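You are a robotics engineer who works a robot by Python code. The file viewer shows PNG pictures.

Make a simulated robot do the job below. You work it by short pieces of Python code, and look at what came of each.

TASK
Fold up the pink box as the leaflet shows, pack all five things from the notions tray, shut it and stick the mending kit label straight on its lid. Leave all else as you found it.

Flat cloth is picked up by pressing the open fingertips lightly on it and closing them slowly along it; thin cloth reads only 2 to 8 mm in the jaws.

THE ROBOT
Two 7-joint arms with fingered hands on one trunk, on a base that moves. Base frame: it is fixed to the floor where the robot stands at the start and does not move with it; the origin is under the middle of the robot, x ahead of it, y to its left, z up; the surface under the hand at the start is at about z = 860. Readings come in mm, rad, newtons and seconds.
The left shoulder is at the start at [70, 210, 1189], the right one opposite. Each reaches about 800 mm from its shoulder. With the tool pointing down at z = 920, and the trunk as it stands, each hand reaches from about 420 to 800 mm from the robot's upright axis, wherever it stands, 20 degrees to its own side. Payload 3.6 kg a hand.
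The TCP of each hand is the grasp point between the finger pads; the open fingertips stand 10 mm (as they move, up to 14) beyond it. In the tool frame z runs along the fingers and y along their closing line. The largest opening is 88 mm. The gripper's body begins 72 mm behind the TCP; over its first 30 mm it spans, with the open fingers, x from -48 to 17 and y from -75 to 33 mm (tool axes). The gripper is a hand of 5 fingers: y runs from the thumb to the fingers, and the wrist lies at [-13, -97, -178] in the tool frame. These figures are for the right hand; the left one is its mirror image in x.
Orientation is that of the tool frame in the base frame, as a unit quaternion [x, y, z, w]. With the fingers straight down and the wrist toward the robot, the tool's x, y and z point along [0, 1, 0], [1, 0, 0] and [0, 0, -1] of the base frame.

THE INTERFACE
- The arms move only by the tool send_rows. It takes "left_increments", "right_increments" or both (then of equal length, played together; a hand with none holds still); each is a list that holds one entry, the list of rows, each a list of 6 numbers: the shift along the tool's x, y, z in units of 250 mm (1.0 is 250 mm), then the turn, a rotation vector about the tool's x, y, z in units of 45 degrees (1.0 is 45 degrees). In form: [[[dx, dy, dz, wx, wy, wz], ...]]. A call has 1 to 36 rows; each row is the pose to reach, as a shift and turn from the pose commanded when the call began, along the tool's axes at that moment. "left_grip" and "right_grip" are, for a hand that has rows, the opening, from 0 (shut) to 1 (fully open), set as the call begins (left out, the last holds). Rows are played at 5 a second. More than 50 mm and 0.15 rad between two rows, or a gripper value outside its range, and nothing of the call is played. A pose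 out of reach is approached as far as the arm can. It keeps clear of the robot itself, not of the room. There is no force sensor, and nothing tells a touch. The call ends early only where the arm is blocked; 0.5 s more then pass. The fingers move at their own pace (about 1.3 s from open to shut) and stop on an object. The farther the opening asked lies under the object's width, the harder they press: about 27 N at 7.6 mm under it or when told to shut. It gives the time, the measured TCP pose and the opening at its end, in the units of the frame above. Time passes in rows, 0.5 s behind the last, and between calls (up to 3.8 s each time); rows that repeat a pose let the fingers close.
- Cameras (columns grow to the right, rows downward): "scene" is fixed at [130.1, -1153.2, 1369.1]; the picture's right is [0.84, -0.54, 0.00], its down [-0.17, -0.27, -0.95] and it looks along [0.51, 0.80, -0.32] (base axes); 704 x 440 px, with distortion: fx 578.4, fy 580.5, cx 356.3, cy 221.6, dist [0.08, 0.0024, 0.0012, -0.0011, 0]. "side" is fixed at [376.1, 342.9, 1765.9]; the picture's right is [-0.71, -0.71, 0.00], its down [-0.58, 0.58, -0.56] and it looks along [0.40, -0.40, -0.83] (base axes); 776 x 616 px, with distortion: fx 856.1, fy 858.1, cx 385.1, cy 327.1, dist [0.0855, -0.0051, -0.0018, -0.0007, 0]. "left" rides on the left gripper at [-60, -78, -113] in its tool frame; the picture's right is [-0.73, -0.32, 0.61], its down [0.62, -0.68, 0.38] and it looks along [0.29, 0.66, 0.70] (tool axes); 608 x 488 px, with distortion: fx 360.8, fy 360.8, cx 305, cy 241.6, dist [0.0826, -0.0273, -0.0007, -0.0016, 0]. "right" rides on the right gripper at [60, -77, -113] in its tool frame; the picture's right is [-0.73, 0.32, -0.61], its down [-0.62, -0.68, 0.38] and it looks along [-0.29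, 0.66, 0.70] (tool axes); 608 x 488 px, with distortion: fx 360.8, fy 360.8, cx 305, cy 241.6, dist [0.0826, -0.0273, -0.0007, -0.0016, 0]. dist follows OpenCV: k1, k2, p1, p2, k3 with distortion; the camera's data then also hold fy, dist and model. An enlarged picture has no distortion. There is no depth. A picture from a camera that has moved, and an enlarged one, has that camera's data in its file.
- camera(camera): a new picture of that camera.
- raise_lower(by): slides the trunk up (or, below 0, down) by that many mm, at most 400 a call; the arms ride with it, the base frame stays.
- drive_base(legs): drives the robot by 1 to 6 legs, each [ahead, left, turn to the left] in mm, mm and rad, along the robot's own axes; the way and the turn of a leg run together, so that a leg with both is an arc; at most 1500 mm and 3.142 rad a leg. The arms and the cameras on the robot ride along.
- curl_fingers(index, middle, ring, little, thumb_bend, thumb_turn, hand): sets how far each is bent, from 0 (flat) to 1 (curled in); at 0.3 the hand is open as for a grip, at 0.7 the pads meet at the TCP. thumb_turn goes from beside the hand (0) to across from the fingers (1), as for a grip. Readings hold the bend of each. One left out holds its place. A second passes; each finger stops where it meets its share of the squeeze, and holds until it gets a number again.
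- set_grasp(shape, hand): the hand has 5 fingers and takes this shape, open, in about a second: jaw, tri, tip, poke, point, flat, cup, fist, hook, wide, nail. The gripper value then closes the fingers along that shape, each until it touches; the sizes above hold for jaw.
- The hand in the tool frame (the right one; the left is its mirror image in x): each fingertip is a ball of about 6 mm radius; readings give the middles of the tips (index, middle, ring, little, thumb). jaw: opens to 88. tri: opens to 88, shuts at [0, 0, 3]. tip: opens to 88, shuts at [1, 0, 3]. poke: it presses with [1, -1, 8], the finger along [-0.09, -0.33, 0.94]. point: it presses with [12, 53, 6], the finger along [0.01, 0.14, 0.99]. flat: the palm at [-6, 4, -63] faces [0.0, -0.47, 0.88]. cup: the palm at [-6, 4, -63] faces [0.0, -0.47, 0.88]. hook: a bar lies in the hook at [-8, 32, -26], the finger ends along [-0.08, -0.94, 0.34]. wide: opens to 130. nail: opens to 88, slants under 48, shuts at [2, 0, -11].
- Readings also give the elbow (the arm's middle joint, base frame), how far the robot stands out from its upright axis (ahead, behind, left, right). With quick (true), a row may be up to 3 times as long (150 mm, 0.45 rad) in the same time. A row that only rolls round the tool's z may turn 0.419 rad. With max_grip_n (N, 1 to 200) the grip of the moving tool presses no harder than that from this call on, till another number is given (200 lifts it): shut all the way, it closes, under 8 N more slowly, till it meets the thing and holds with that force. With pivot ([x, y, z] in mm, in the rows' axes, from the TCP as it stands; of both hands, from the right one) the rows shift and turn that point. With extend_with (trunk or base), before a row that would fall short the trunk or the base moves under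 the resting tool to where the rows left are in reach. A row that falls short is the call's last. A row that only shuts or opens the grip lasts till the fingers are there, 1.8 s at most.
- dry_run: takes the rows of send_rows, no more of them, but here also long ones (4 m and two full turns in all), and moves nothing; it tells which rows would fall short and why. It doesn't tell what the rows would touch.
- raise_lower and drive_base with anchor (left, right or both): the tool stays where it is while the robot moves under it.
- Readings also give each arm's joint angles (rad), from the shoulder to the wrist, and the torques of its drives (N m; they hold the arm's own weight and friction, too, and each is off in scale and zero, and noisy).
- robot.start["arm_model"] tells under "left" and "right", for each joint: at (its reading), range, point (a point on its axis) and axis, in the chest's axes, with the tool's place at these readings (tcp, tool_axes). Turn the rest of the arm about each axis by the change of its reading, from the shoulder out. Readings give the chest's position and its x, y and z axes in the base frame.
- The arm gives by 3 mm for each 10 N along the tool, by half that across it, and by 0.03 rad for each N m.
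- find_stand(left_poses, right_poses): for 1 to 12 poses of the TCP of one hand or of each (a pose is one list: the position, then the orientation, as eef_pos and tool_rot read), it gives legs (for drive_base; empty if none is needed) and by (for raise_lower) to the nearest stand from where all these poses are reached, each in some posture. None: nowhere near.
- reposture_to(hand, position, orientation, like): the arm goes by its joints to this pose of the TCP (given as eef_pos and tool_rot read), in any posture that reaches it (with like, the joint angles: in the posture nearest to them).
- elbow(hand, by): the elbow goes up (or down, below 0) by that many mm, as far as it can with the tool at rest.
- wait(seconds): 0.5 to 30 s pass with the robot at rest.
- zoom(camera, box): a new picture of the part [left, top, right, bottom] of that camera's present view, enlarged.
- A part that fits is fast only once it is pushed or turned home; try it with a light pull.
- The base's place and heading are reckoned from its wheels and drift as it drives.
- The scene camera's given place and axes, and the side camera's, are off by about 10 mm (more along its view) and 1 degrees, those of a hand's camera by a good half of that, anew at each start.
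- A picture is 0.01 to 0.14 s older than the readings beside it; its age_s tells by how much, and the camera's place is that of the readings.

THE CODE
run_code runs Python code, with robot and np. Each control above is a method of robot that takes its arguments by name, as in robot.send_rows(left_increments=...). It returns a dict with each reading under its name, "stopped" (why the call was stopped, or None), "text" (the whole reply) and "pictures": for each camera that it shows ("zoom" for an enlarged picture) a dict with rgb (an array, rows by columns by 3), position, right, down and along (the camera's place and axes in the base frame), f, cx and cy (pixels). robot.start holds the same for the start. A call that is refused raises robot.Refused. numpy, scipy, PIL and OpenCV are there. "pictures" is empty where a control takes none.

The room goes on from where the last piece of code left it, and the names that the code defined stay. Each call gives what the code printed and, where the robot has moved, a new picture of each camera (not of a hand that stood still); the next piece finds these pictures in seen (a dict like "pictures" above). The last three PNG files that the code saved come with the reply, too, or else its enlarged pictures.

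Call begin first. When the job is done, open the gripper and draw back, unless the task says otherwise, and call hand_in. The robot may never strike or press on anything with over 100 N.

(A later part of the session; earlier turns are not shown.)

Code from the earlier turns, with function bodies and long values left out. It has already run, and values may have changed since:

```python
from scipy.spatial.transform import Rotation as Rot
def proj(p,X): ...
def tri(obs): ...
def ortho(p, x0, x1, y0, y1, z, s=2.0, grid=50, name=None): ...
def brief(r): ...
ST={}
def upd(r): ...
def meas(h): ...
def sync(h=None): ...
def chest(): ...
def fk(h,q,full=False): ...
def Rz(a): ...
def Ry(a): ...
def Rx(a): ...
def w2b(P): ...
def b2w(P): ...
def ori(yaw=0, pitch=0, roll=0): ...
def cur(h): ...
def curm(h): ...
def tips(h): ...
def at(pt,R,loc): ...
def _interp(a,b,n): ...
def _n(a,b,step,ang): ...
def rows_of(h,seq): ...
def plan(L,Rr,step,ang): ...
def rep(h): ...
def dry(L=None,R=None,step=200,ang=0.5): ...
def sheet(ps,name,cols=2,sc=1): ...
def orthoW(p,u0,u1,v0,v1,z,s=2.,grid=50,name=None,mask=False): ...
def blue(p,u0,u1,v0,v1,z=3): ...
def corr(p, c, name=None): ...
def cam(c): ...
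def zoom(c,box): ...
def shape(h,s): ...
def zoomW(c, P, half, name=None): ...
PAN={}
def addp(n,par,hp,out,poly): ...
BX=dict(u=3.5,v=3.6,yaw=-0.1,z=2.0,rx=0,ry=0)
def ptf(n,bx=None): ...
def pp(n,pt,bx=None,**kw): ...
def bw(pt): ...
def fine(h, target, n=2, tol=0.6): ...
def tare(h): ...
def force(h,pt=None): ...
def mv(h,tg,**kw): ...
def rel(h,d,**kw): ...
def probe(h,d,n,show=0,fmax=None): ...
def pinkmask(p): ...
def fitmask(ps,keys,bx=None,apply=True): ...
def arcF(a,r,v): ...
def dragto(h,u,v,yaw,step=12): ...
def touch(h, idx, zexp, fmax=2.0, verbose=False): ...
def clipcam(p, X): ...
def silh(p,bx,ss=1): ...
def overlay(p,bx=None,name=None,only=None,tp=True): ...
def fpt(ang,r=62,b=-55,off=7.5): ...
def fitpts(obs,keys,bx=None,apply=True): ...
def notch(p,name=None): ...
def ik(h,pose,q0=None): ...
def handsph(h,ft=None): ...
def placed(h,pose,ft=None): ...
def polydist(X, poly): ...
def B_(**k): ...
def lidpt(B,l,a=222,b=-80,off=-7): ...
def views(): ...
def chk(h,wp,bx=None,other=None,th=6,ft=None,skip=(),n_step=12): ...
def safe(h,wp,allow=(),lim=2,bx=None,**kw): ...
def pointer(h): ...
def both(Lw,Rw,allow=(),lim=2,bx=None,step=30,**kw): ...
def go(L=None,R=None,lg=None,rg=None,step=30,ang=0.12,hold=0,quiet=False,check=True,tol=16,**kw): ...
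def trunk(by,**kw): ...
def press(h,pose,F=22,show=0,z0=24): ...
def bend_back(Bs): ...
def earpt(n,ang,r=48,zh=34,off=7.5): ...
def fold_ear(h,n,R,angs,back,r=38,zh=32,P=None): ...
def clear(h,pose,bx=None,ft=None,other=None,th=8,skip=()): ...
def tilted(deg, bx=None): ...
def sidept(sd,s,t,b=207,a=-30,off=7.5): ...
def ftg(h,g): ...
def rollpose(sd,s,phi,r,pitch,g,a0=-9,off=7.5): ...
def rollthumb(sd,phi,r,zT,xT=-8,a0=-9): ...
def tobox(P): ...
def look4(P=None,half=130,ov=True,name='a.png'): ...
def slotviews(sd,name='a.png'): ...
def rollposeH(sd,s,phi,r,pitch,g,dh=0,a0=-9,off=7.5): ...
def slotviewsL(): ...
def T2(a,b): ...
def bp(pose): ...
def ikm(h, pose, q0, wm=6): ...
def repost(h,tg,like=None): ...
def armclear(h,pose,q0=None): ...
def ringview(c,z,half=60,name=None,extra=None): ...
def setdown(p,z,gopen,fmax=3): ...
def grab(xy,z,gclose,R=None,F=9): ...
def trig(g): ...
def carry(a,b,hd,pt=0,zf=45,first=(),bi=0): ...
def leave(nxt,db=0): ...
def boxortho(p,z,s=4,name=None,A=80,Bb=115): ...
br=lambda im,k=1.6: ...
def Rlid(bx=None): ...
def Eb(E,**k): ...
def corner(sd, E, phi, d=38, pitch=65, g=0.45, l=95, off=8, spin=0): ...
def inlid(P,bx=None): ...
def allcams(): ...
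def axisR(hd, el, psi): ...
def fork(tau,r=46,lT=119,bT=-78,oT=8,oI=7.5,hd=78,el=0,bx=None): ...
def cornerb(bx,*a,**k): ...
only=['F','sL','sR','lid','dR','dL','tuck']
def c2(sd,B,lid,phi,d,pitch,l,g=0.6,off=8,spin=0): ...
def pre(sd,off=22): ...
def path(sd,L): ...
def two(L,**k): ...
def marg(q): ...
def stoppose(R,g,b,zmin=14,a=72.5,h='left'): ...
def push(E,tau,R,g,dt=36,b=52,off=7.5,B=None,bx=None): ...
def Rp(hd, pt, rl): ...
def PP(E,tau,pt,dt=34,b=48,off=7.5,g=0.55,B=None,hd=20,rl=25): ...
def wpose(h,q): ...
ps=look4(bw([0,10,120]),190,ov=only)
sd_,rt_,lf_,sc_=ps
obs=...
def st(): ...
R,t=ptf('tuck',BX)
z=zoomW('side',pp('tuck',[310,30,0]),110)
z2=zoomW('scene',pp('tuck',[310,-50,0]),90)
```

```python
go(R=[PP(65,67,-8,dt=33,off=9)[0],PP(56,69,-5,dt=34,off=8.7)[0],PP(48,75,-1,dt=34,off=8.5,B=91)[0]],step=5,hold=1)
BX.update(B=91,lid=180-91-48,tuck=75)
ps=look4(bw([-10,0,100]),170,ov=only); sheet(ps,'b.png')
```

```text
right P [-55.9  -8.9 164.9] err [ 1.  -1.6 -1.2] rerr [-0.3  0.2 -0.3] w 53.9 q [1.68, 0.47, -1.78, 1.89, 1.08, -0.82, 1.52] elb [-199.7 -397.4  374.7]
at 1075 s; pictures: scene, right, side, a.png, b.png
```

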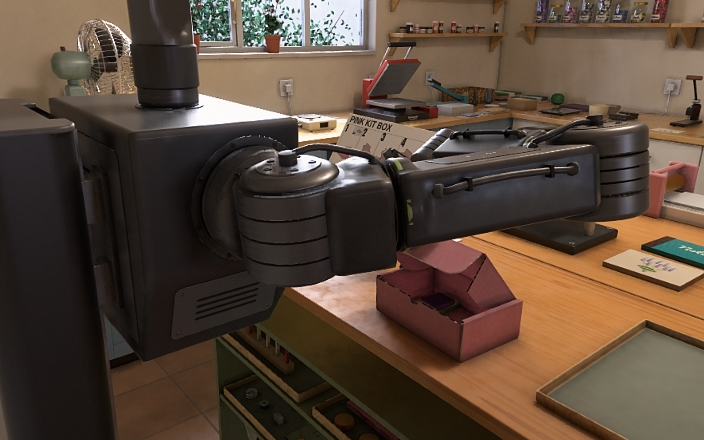

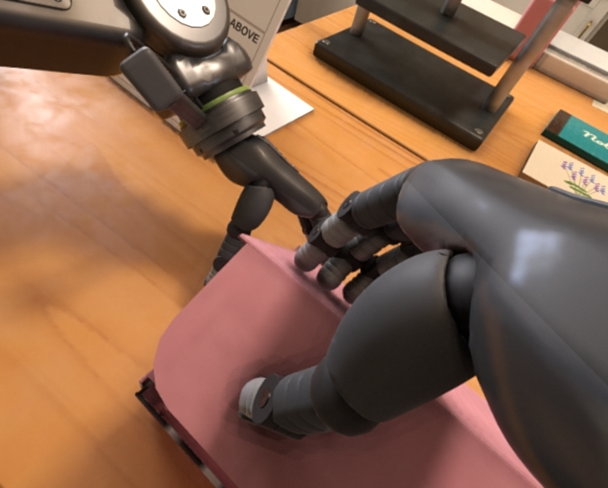

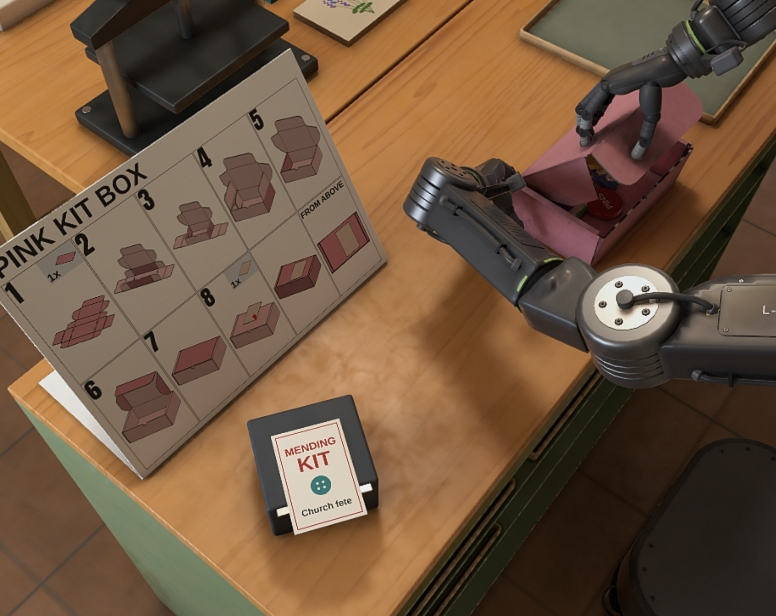

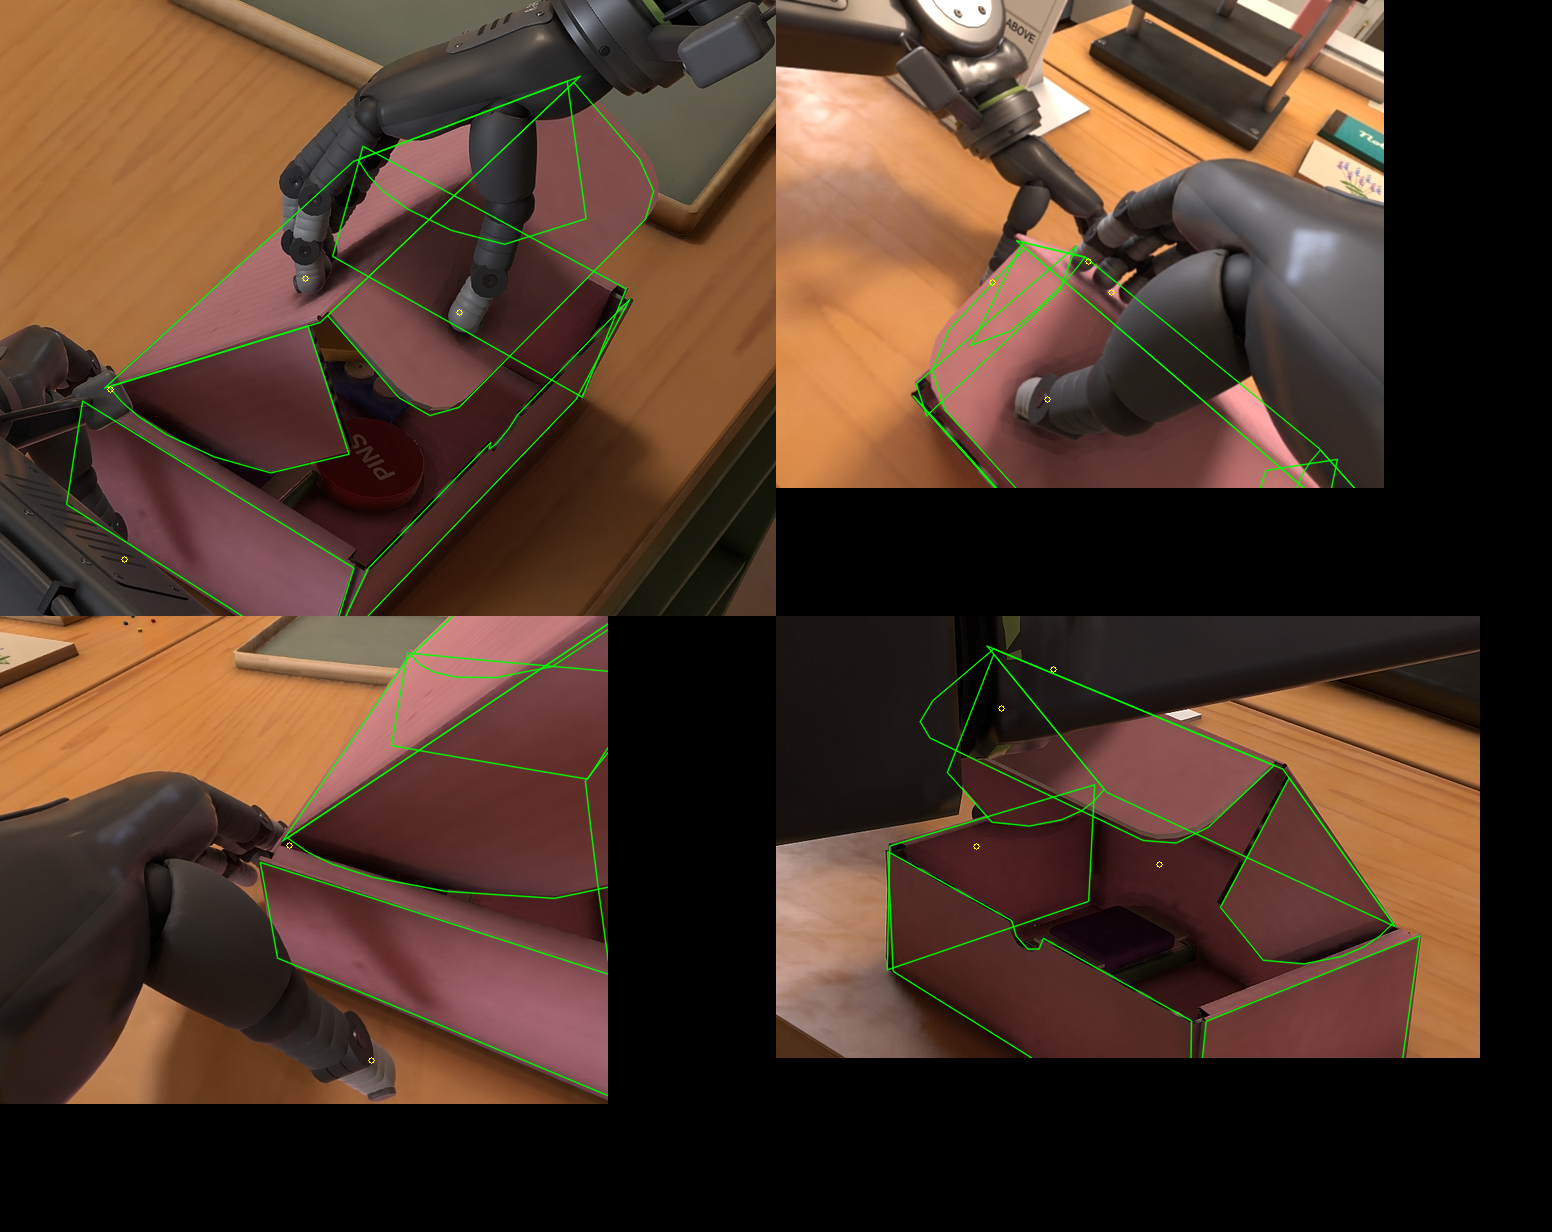

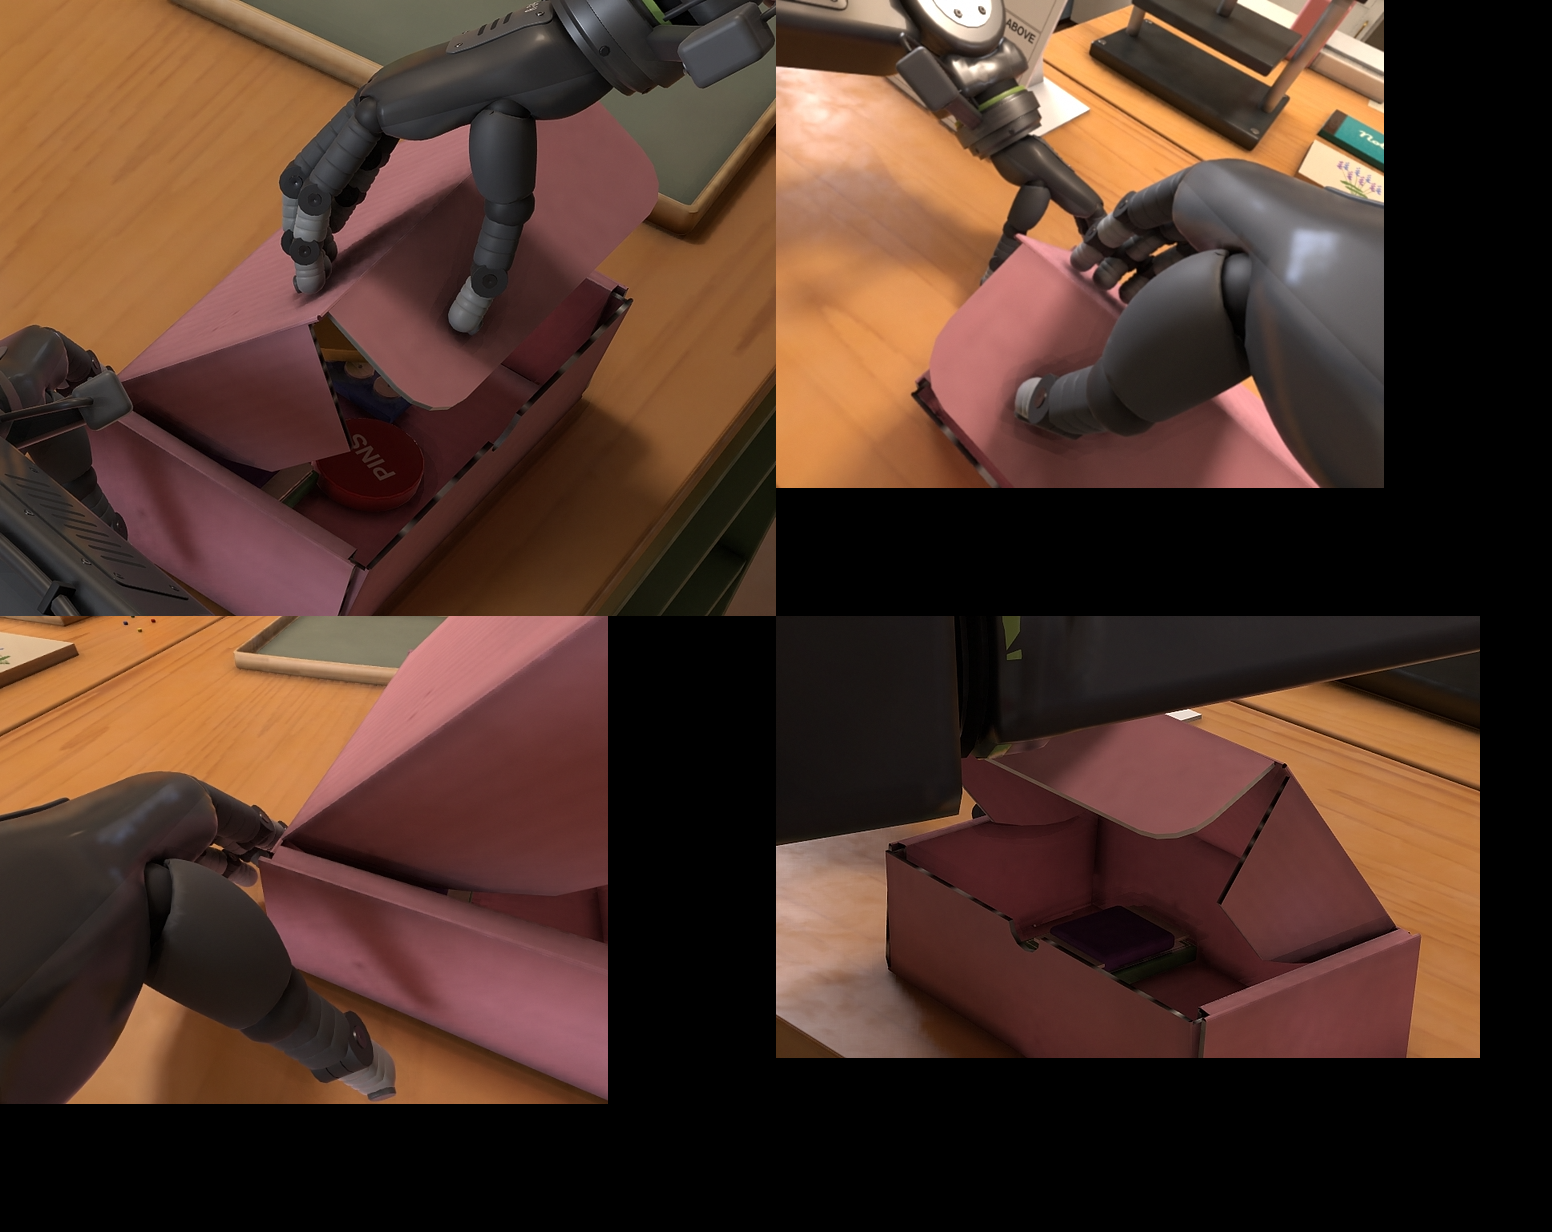

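```python
print(np.round(ST['right_fingertips'],1).tolist(), ftg('right',.55).round(1).tolist())
def PM(E,tau,pt,dt=34,b=48,off=7.8,B=None,du=0,hd=20,rl=25):
    bb=B_(u=BX['u']+du)
    if B is not None: bb['B']=B
    bb.update(lid=180-bb['B']-E,tuck=tau)
    return at(pp('tuck',[275+dt,b,-off],bb),Rp(hd,pt,rl),np.array(ST['right_fingertips'][4],float)),bb
for a in ((41,85,7,89,1),(33,98,17,87.5,3)):
    w,bb=PM(*a[:3],B=a[3],du=a[4]); print(w[0],inlid(w[0]+np.array(ST['right_fingertips'])[:3]@w[1].T,bb).round(1).tolist())
go(R=[PM(41,85,7,B=89,du=1)[0],PM(33,98,17,B=87.5,du=3)[0]],step=4,hold=1)
BX.update(B=87.5,lid=180-87.5-33,tuck=98,u=BX['u']+3)
ps=look4(bw([-20,0,90]),160,ov=only); sheet(ps,'b.png')
```

```text
[[4.6, 29.8, 3.4], [-9.3, 30.1, 2.1], [-22.9, 30.5, 0.1], [-36.0, 30.9, -9.3], [-1.0, -32.1, 3.0]] [[4.8, 30.4, 3.0], [-9.3, 30.8, 3.3], [-23.1, 30.8, 0.0], [-35.5, 32.0, -11.0], [0.0, -30.8, 2.0]]
[-60.2  -6.4 149.9] [[110.4, 73.9, 10.6], [103.4, 61.8, 10.5], [96.8, 49.7, 11.1]]
[-61.   -6.8 130.6] [[104.7, 73.0, 11.0], [97.2, 61.2, 10.7], [90.3, 49.3, 10.8]]
right P [-61.7  -7.9 130.9] err [-0.8 -1.   0.3] rerr [-0.2  0.1  0.3] w 47.8 q [1.48, 0.53, -1.78, 2.05, 0.38, -0.84, 1.81] elb [-206.7 -414.6  308.5]
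at 1078 s; pictures: scene, right, side, a.png, b.png
```

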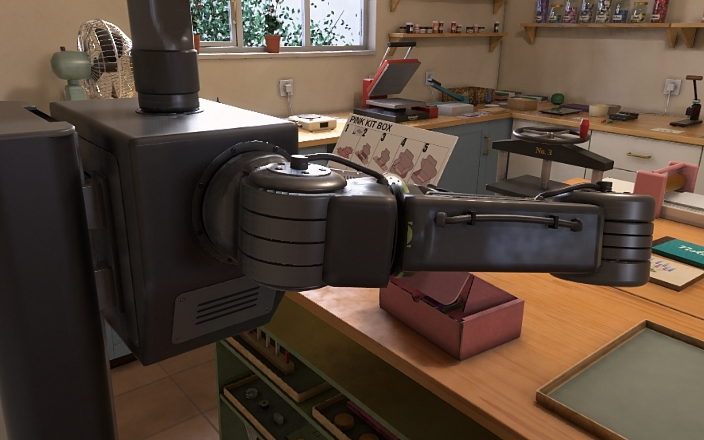

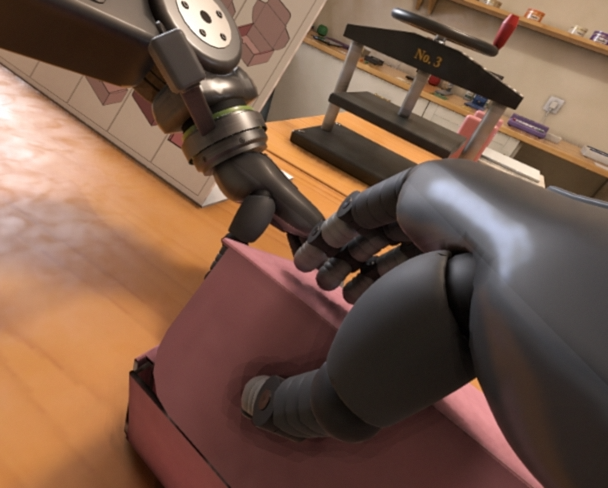

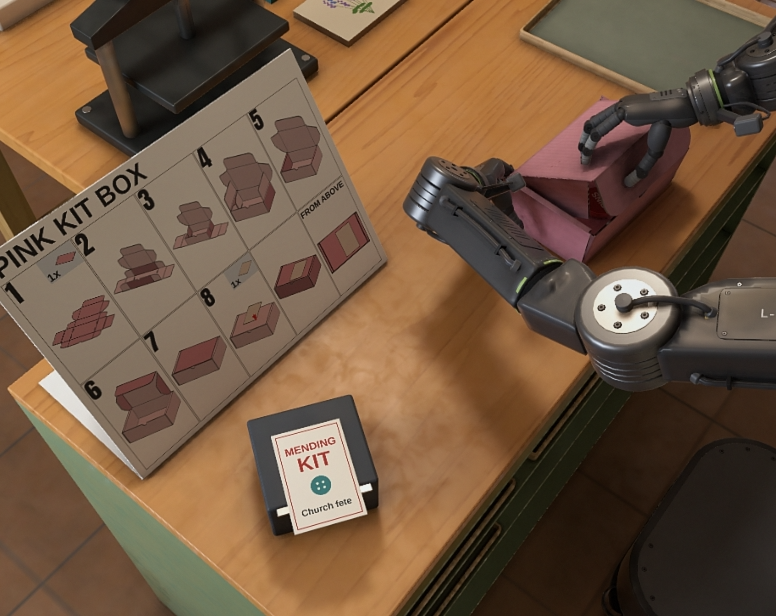

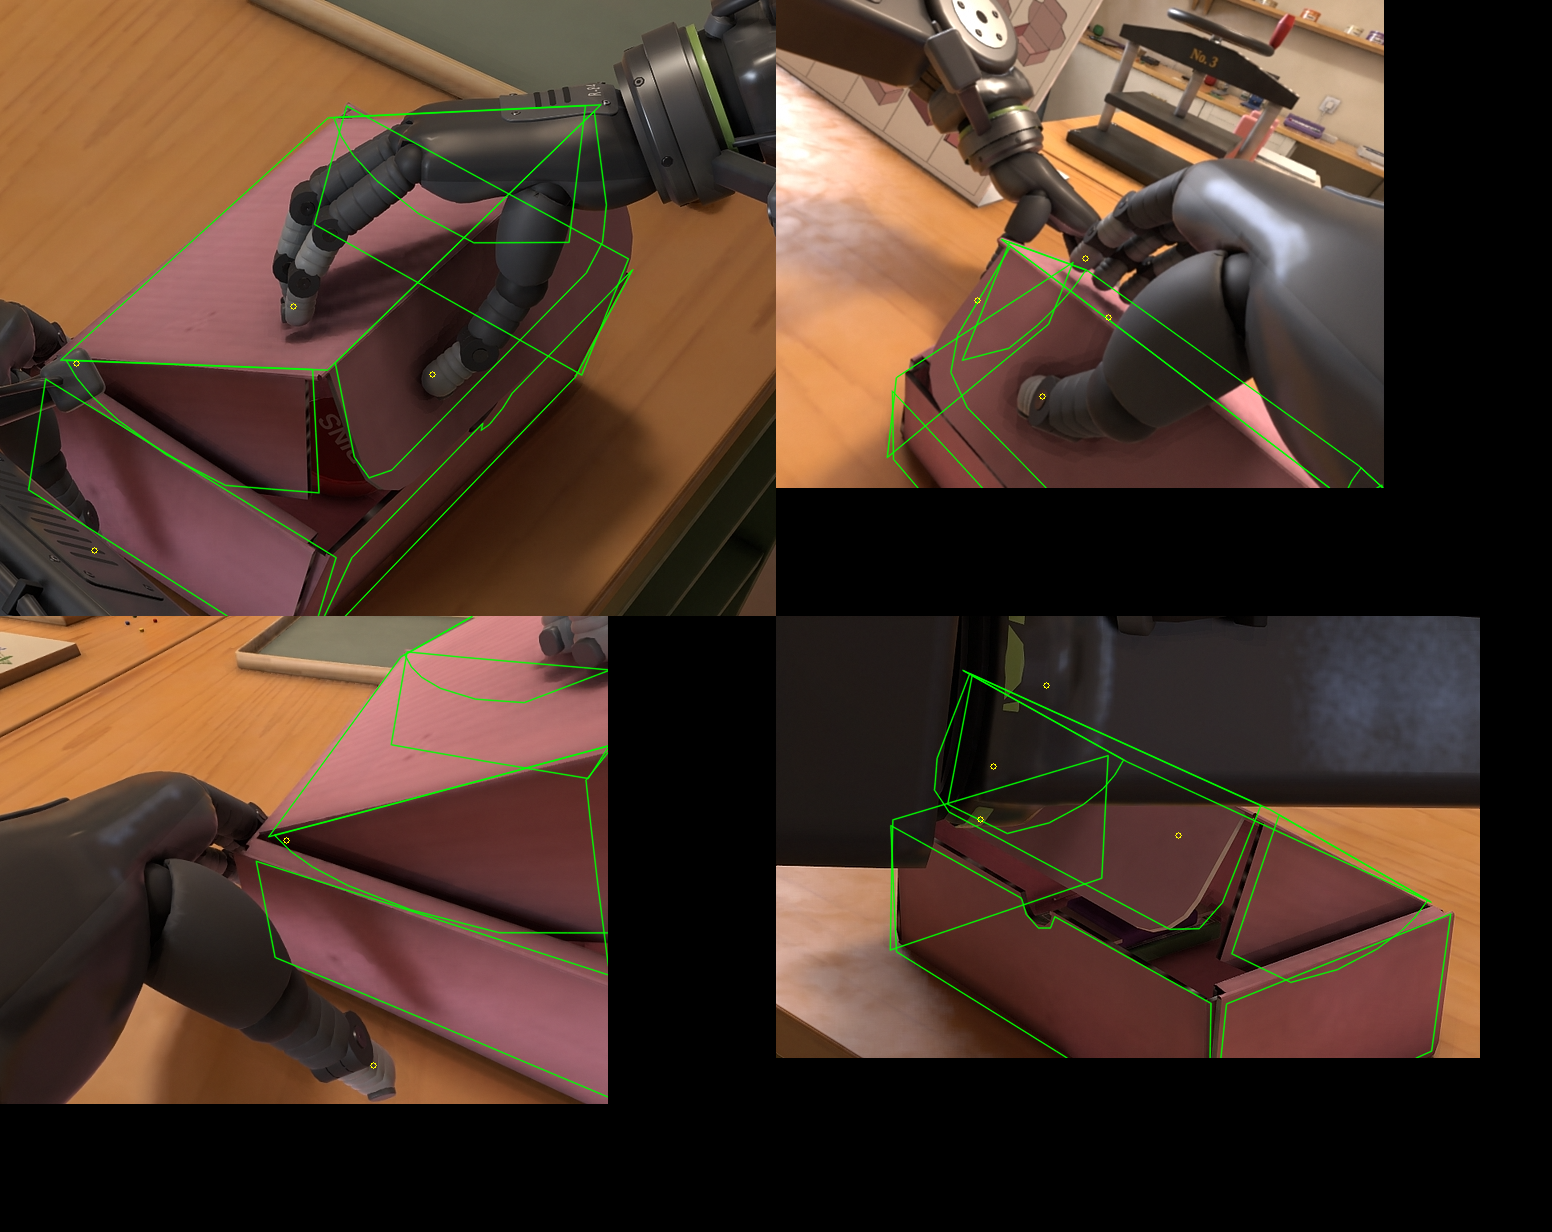

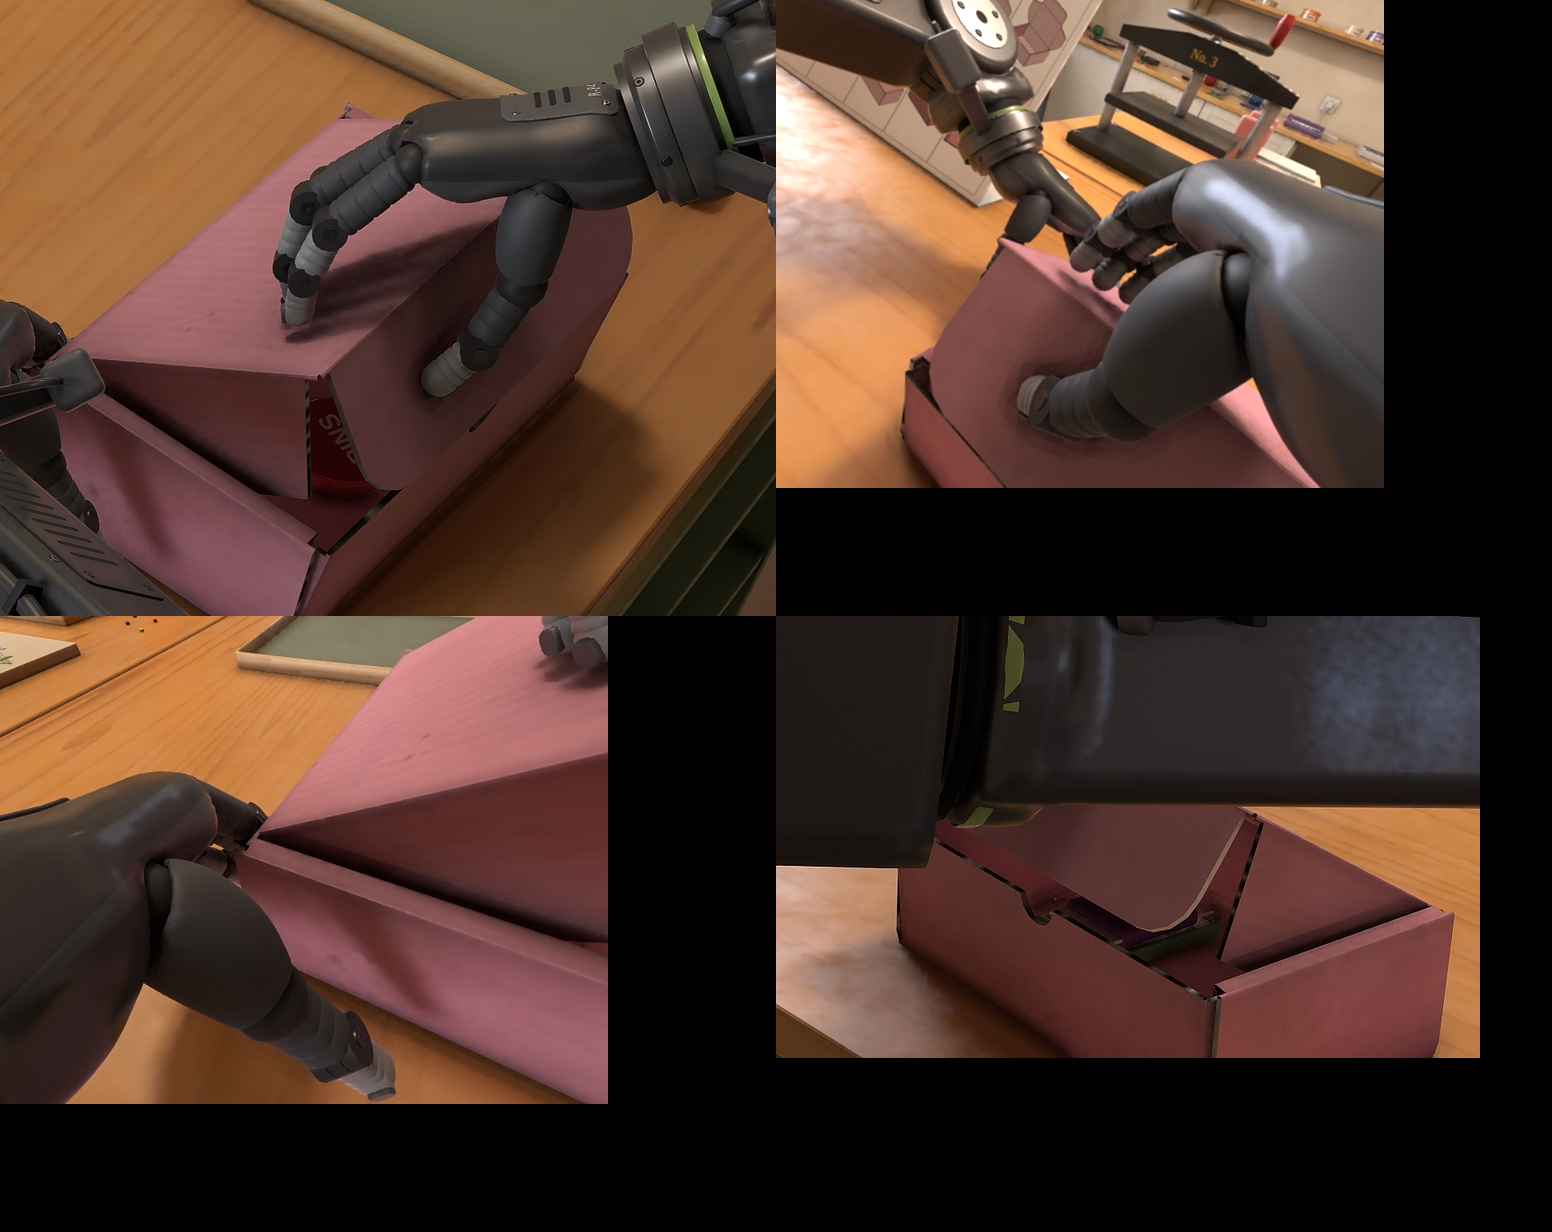

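```python
sd_,rt_,lf_,sc_=ps
obs=[(sd_,'dL',(247,157),(307,498)),(sd_,'lid',(275,97),(321,377)),(sd_,'tuck',(336,79.5),(401,488)),(sd_,'tuck',(322.8,92),(366,480)),
(rt_,'lid',(275,97),(1001-776,238)),(rt_,'tuck',(322.8,92),(932-776,356)),
(sc_,'dR',(247,-157),(1224-776,959-616)),(sc_,'lid',(275,-97),(1256-776,816-616)),(sc_,'tuck',(336,-79.5),(1150-776,931-616)),(sc_,'tuck',(322.8,-92),(1186-776,921-616)),
(sd_,'sR',(71,-177.5),(348,104)),(sc_,'sR',(71,-177.5),(1453-776,913-616)),(sc_,'sL',(-71,108),(900-776,943-616)),(sd_,'sL',(-71,177.5),(312,552)),(sc_,'sR',(-71,-177.5),(1222-776,996-616)),(lf_,'sL',(71,177.5),(234,853-616)),
(sd_,'F',(-139,105),(326,552)),(rt_,'F',(-139,105),(909-776,372)),(sc_,'F',(-139,-105),(1213-776,998-616)),(rt_,'sL',(-71,108),(902-776,434))]
print(PAN['F'][3])
fitpts(obs,['u','v','z','yaw','ry','B','F','lid','tuck','dL','dR'])
st(); print(np.round(ST['left_fingertips'],1).tolist())
print('tuck tip',tobox(pp('tuck',[338,0,-1.5])),'wall top',tobox(pp('F',[-139,30,1.5])))
sheet([overlay(p,only=only) for p in ps],'a.png')
```

```text
[[ -69.5 -105.     0. ]
 [-139.  -105.     0. ]
 [-139.   -11.     0. ]
 [-132.    -8.     0. ]
 [-128.5    0.     0. ]
 [-132.     8.     0. ]
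 [-139.    11.     0. ]
 [-139.   105.     0. ]
 [ -69.5  105.     0. ]]
{'u': -23.8, 'v': -65.6, 'z': 2.0, 'yaw': -4.7, 'ry': -0.3, 'B': 91.7, 'F': 86.0, 'lid': 56.8, 'tuck': 84.3, 'dL': 93.6, 'dR': 94.0} res mm [0.2, 0.7, 1.1, 1.2, 2.0, 4.1, 1.2, 0.6, 0.5, 3.0, 1.5, 0.9, 0.2, 0.5, 1.6, 1.2, 1.0, 0.3, 1.6, 3.5]
E 31.5 thumb on tuck [31.4 44.4 -2.5] fingers [[107.3, 70.5, 13.1], [98.1, 60.6, 10.5], [91.3, 47.9, 12.8]] stop [74.5 68.  39.1]
[[-4.5, 51.9, 0.9], [10.8, 50.2, 2.6], [22.7, 50.2, -1.0], [34.8, 45.0, -15.2], [-0.5, -49.7, 0.5]]
tuck tip [-87.9   0.   93. ] wall top [-73.2  30.   71.1]
at 1078 s; pictures: a.png
```

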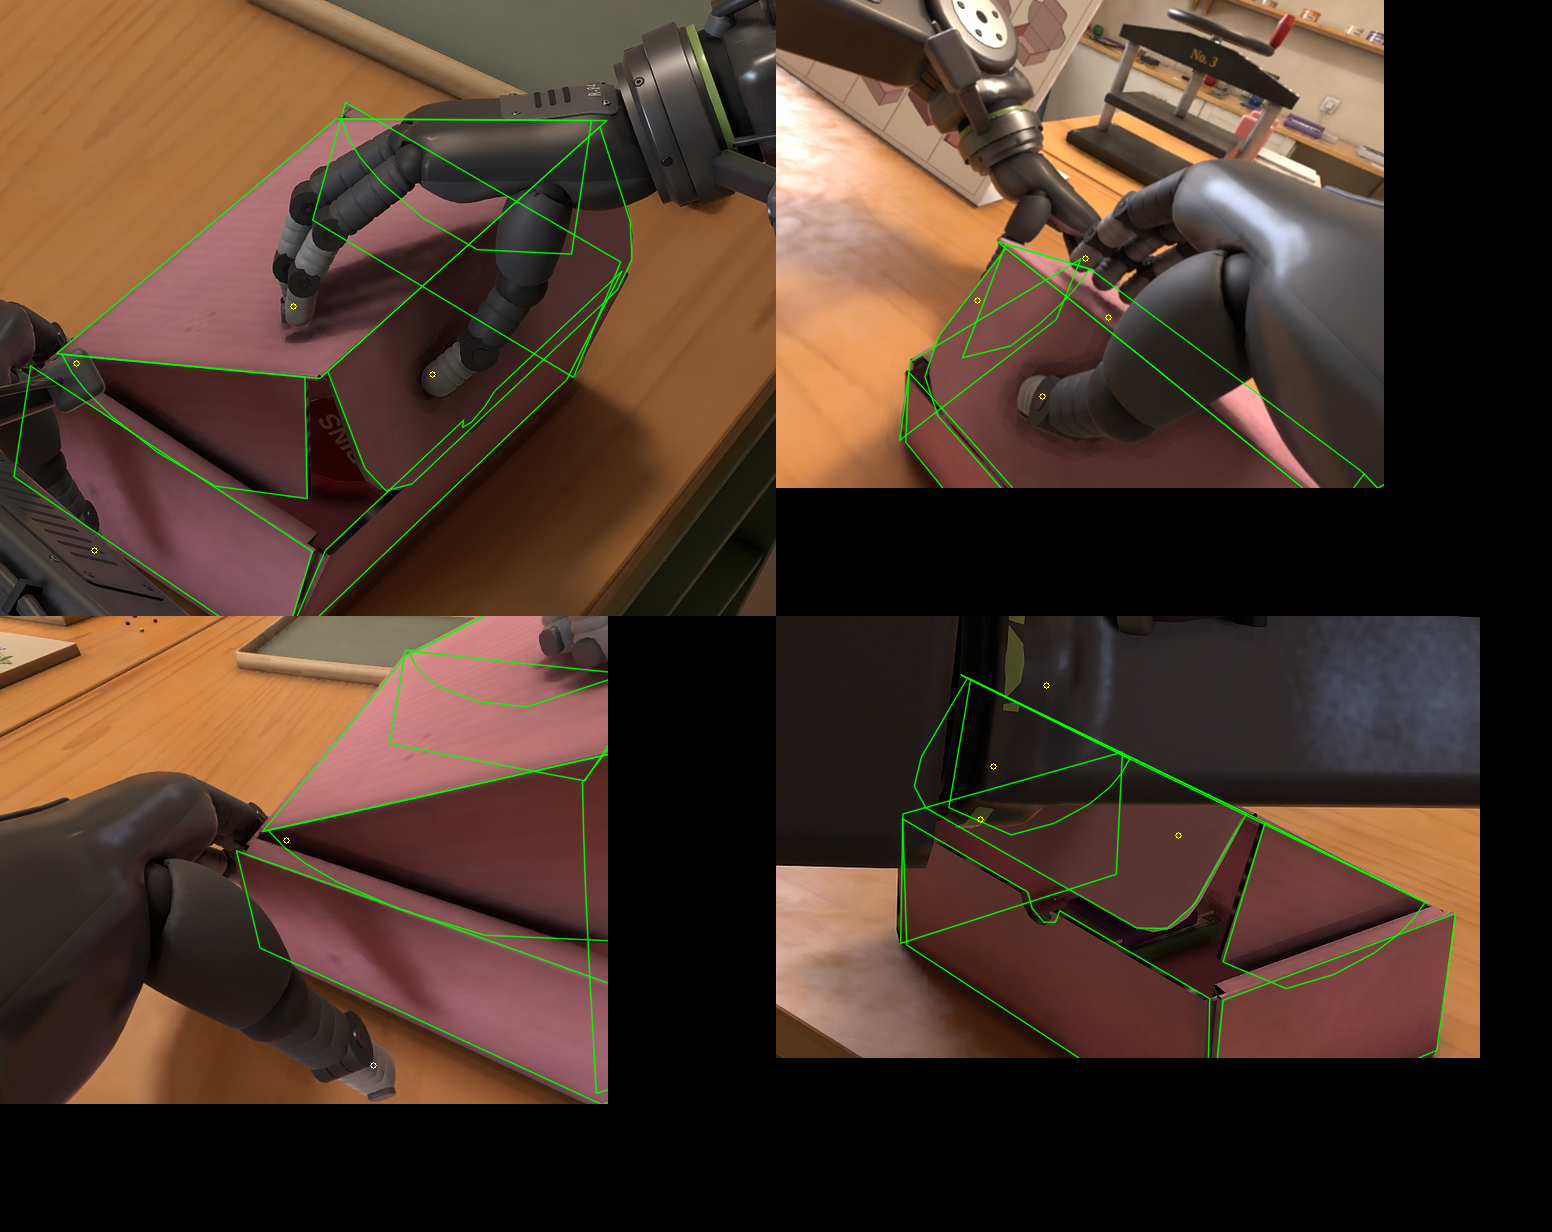

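```python
def Tt(E,tau,dt=31.4,off=7,b=45): return pp('tuck',[275+dt,b,-off],B_(lid=180-BX['B']-E,tuck=tau))
Pc,Rc=cur('right'); T0_=Tt(31.5,84.3)
wp=[(Pc+Tt(31.5,t)-T0_,Rc) for t in (94,104)]
print([w[0]-Pc for w in wp])
go(R=wp,step=3,hold=1)
BX.update(tuck=102)
ps=look4(bw([-30,0,90]),150,ov=only); sheet(ps,'b.png')
```

```text
[array([ 3.9, -0.3, -3.8]), array([ 8.5, -0.7, -7. ])]
right P [-54.2  -8.9 123.1] err [-1.7 -1.4 -0.5] rerr [-0.2  0.2  0.3] w 47.8 q [1.46, 0.53, -1.78, 2.01, 0.37, -0.82, 1.8] elb [-207.  -413.3  303.7]
at 1079 s; pictures: scene, right, side, a.png, b.png
```

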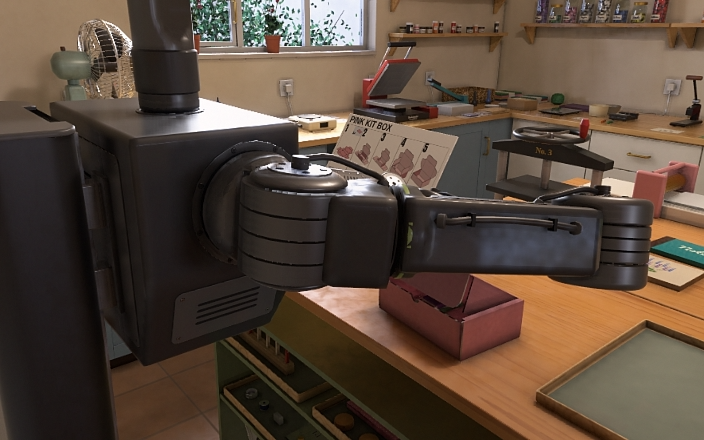

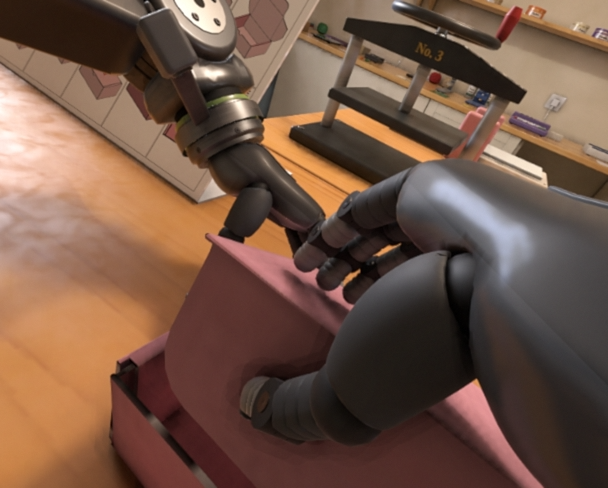

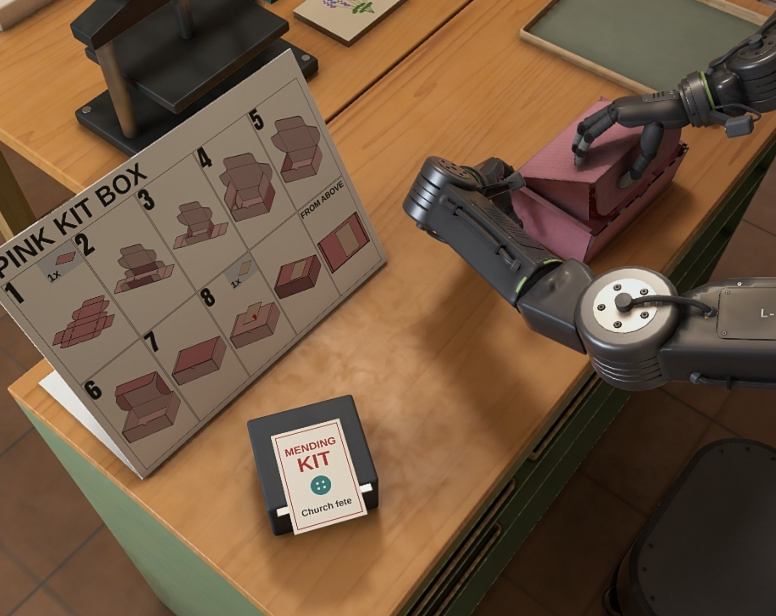

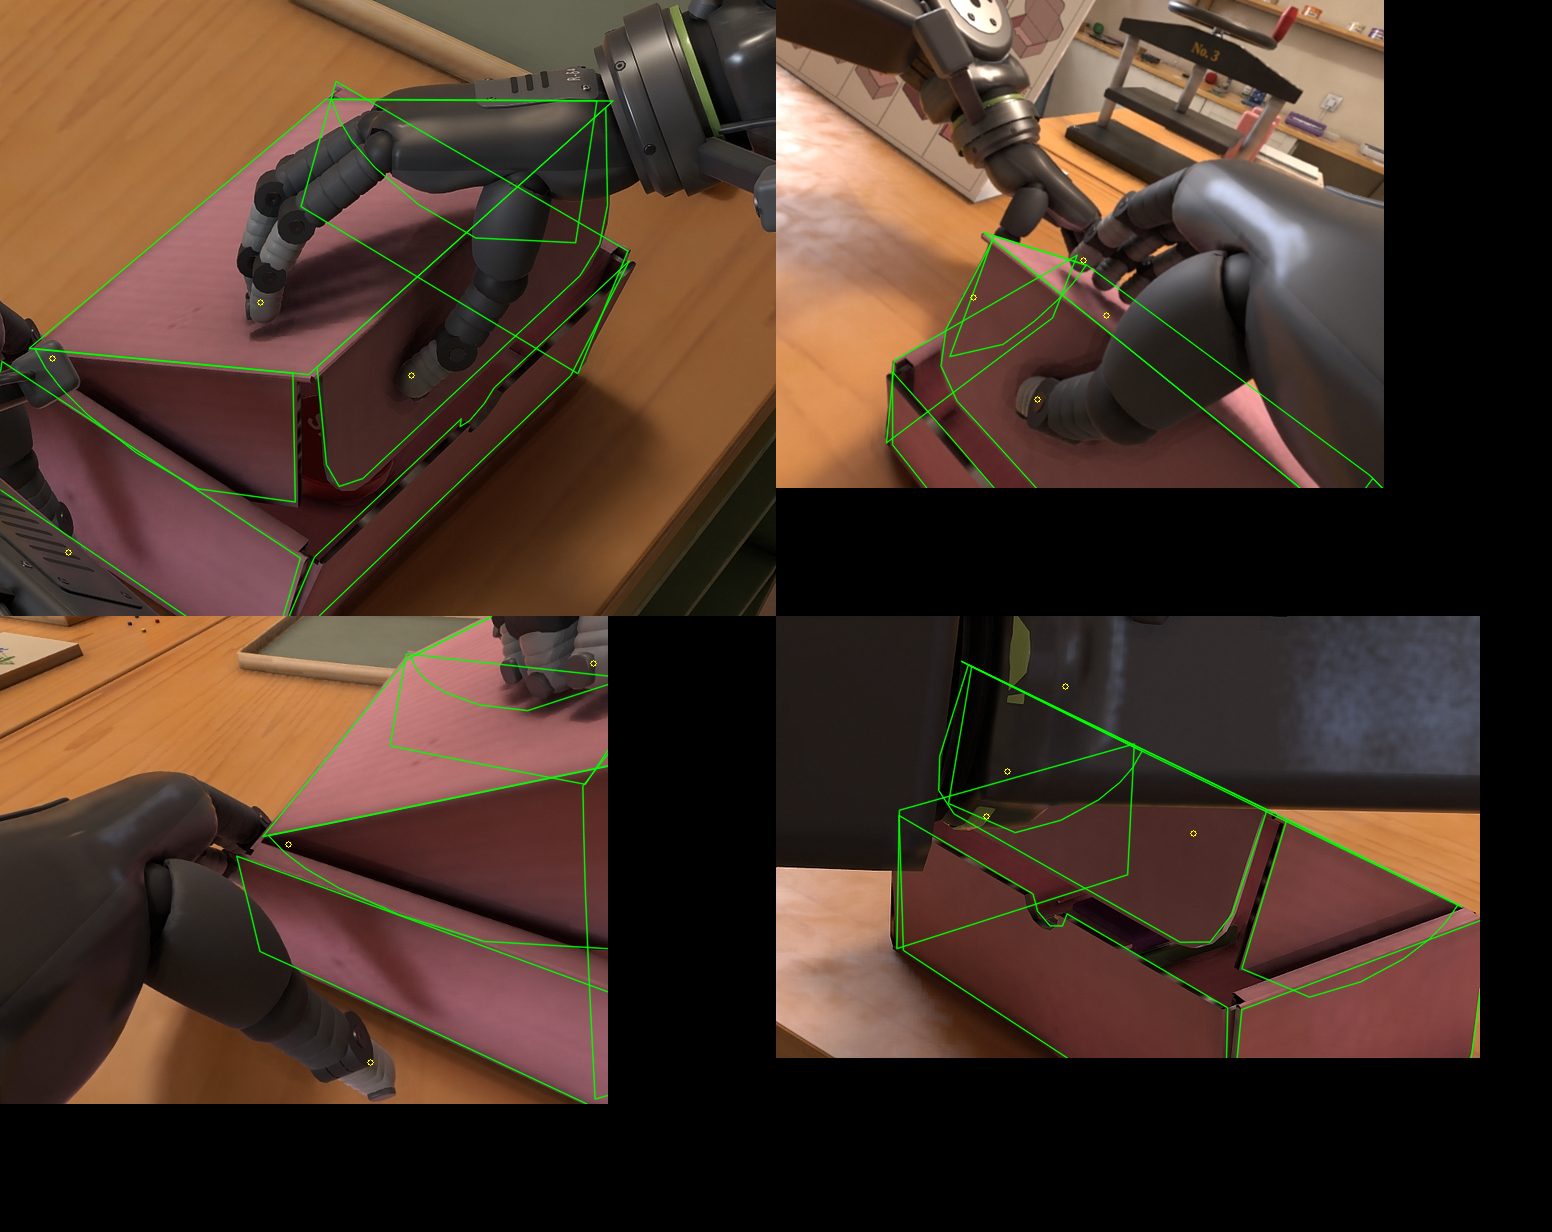

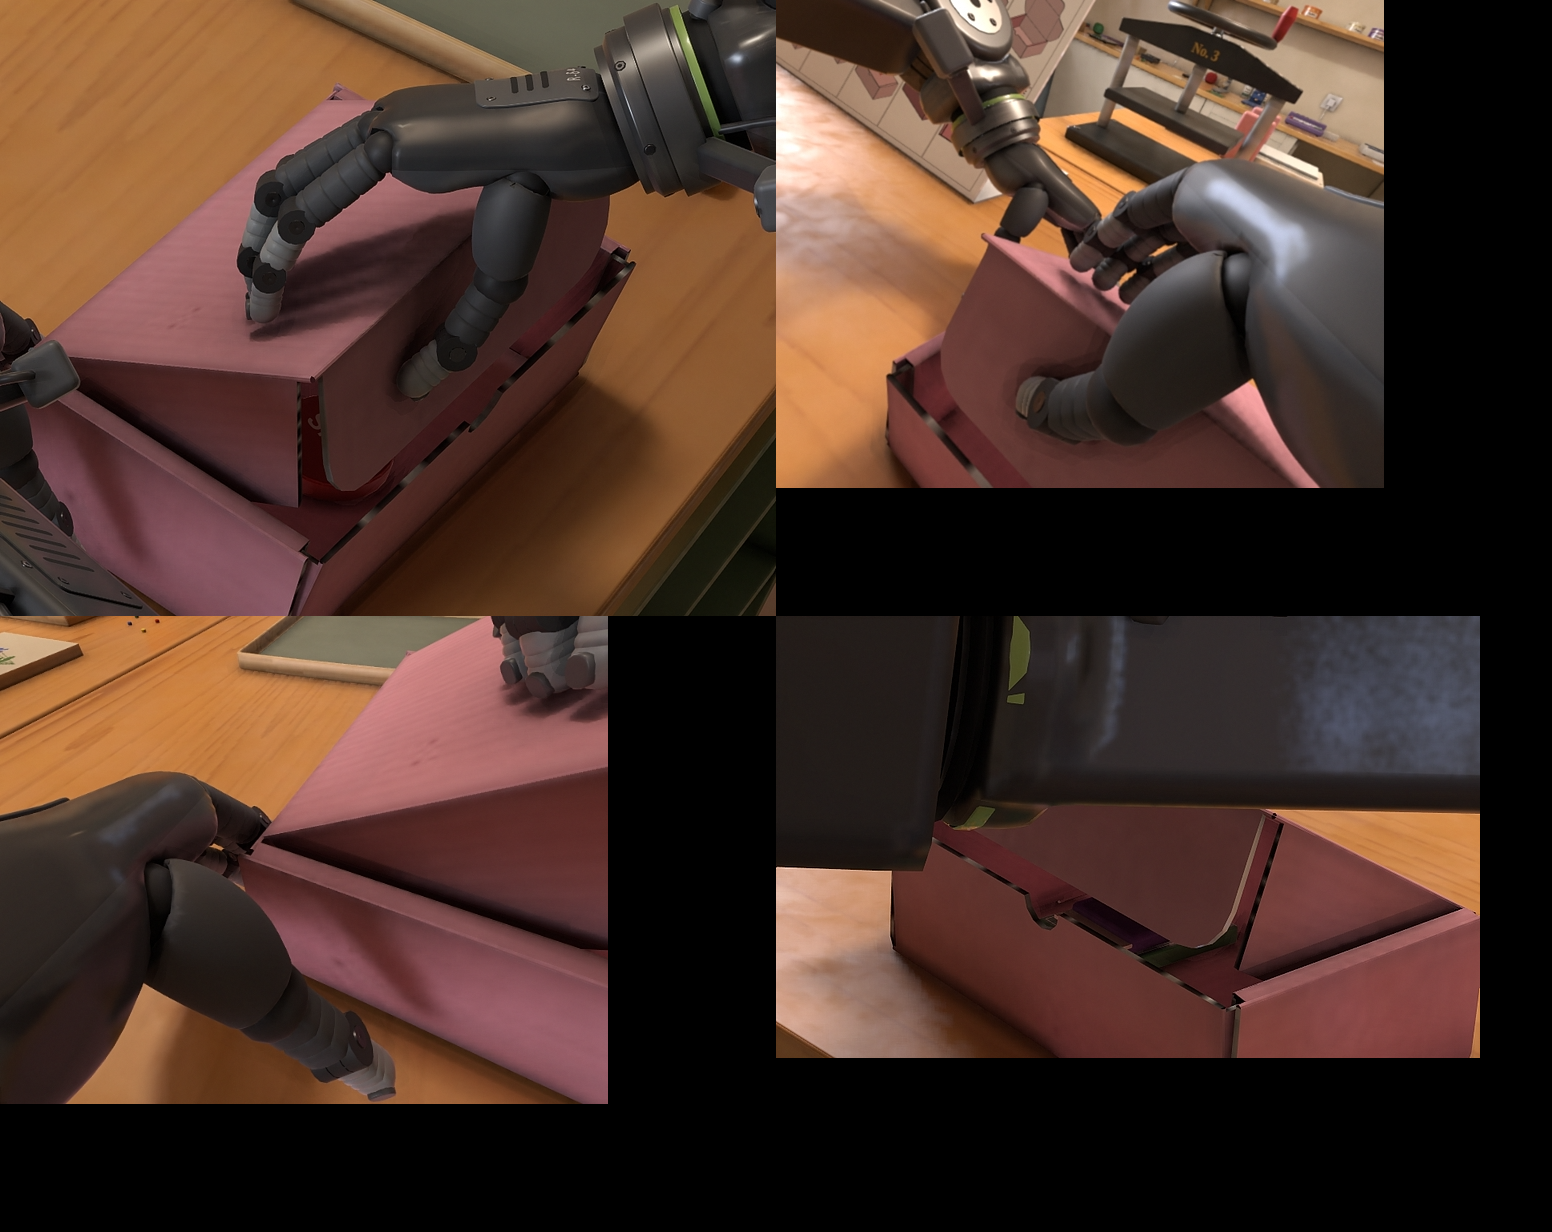

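```python
def swing(pose,dE):
    H=pp('lid',[139.5,0,0]); ax=Rz(BX['yaw'])@[0,1,0]; Q=Rot.from_rotvec(-ax*np.radians(dE)).as_matrix()
    return (H+Q@(pose[0]-H),Q@pose[1])
Pc,Rc=cur('right'); p1=(Pc+Tt(31.5,104)-Tt(31.5,102),Rc)
wp=[swing(p1,d) for d in (3,6.5,10)]
print([w[0]-Pc for w in wp])
go(R=wp,step=3,hold=1)
BX.update(tuck=103,lid=180-BX['B']-21)
ps=look4(bw([-30,0,80]),150,ov=only); sheet(ps,'b.png')
```

```text
[array([-1.5,  0.1, -5.8]), array([ -4.1,   0.3, -12.2]), array([ -6.3,   0.5, -18.6])]
right P [-59.8  -8.8 104.2] err [-1.  -1.8 -0.8] rerr [0.1 0.1 0.1] w 47.2 q [1.33, 0.53, -1.77, 2.05, 0.05, -0.91, 1.84] elb [-216.4 -415.7  265.8]
at 1081 s; pictures: scene, right, side, a.png, b.png
```

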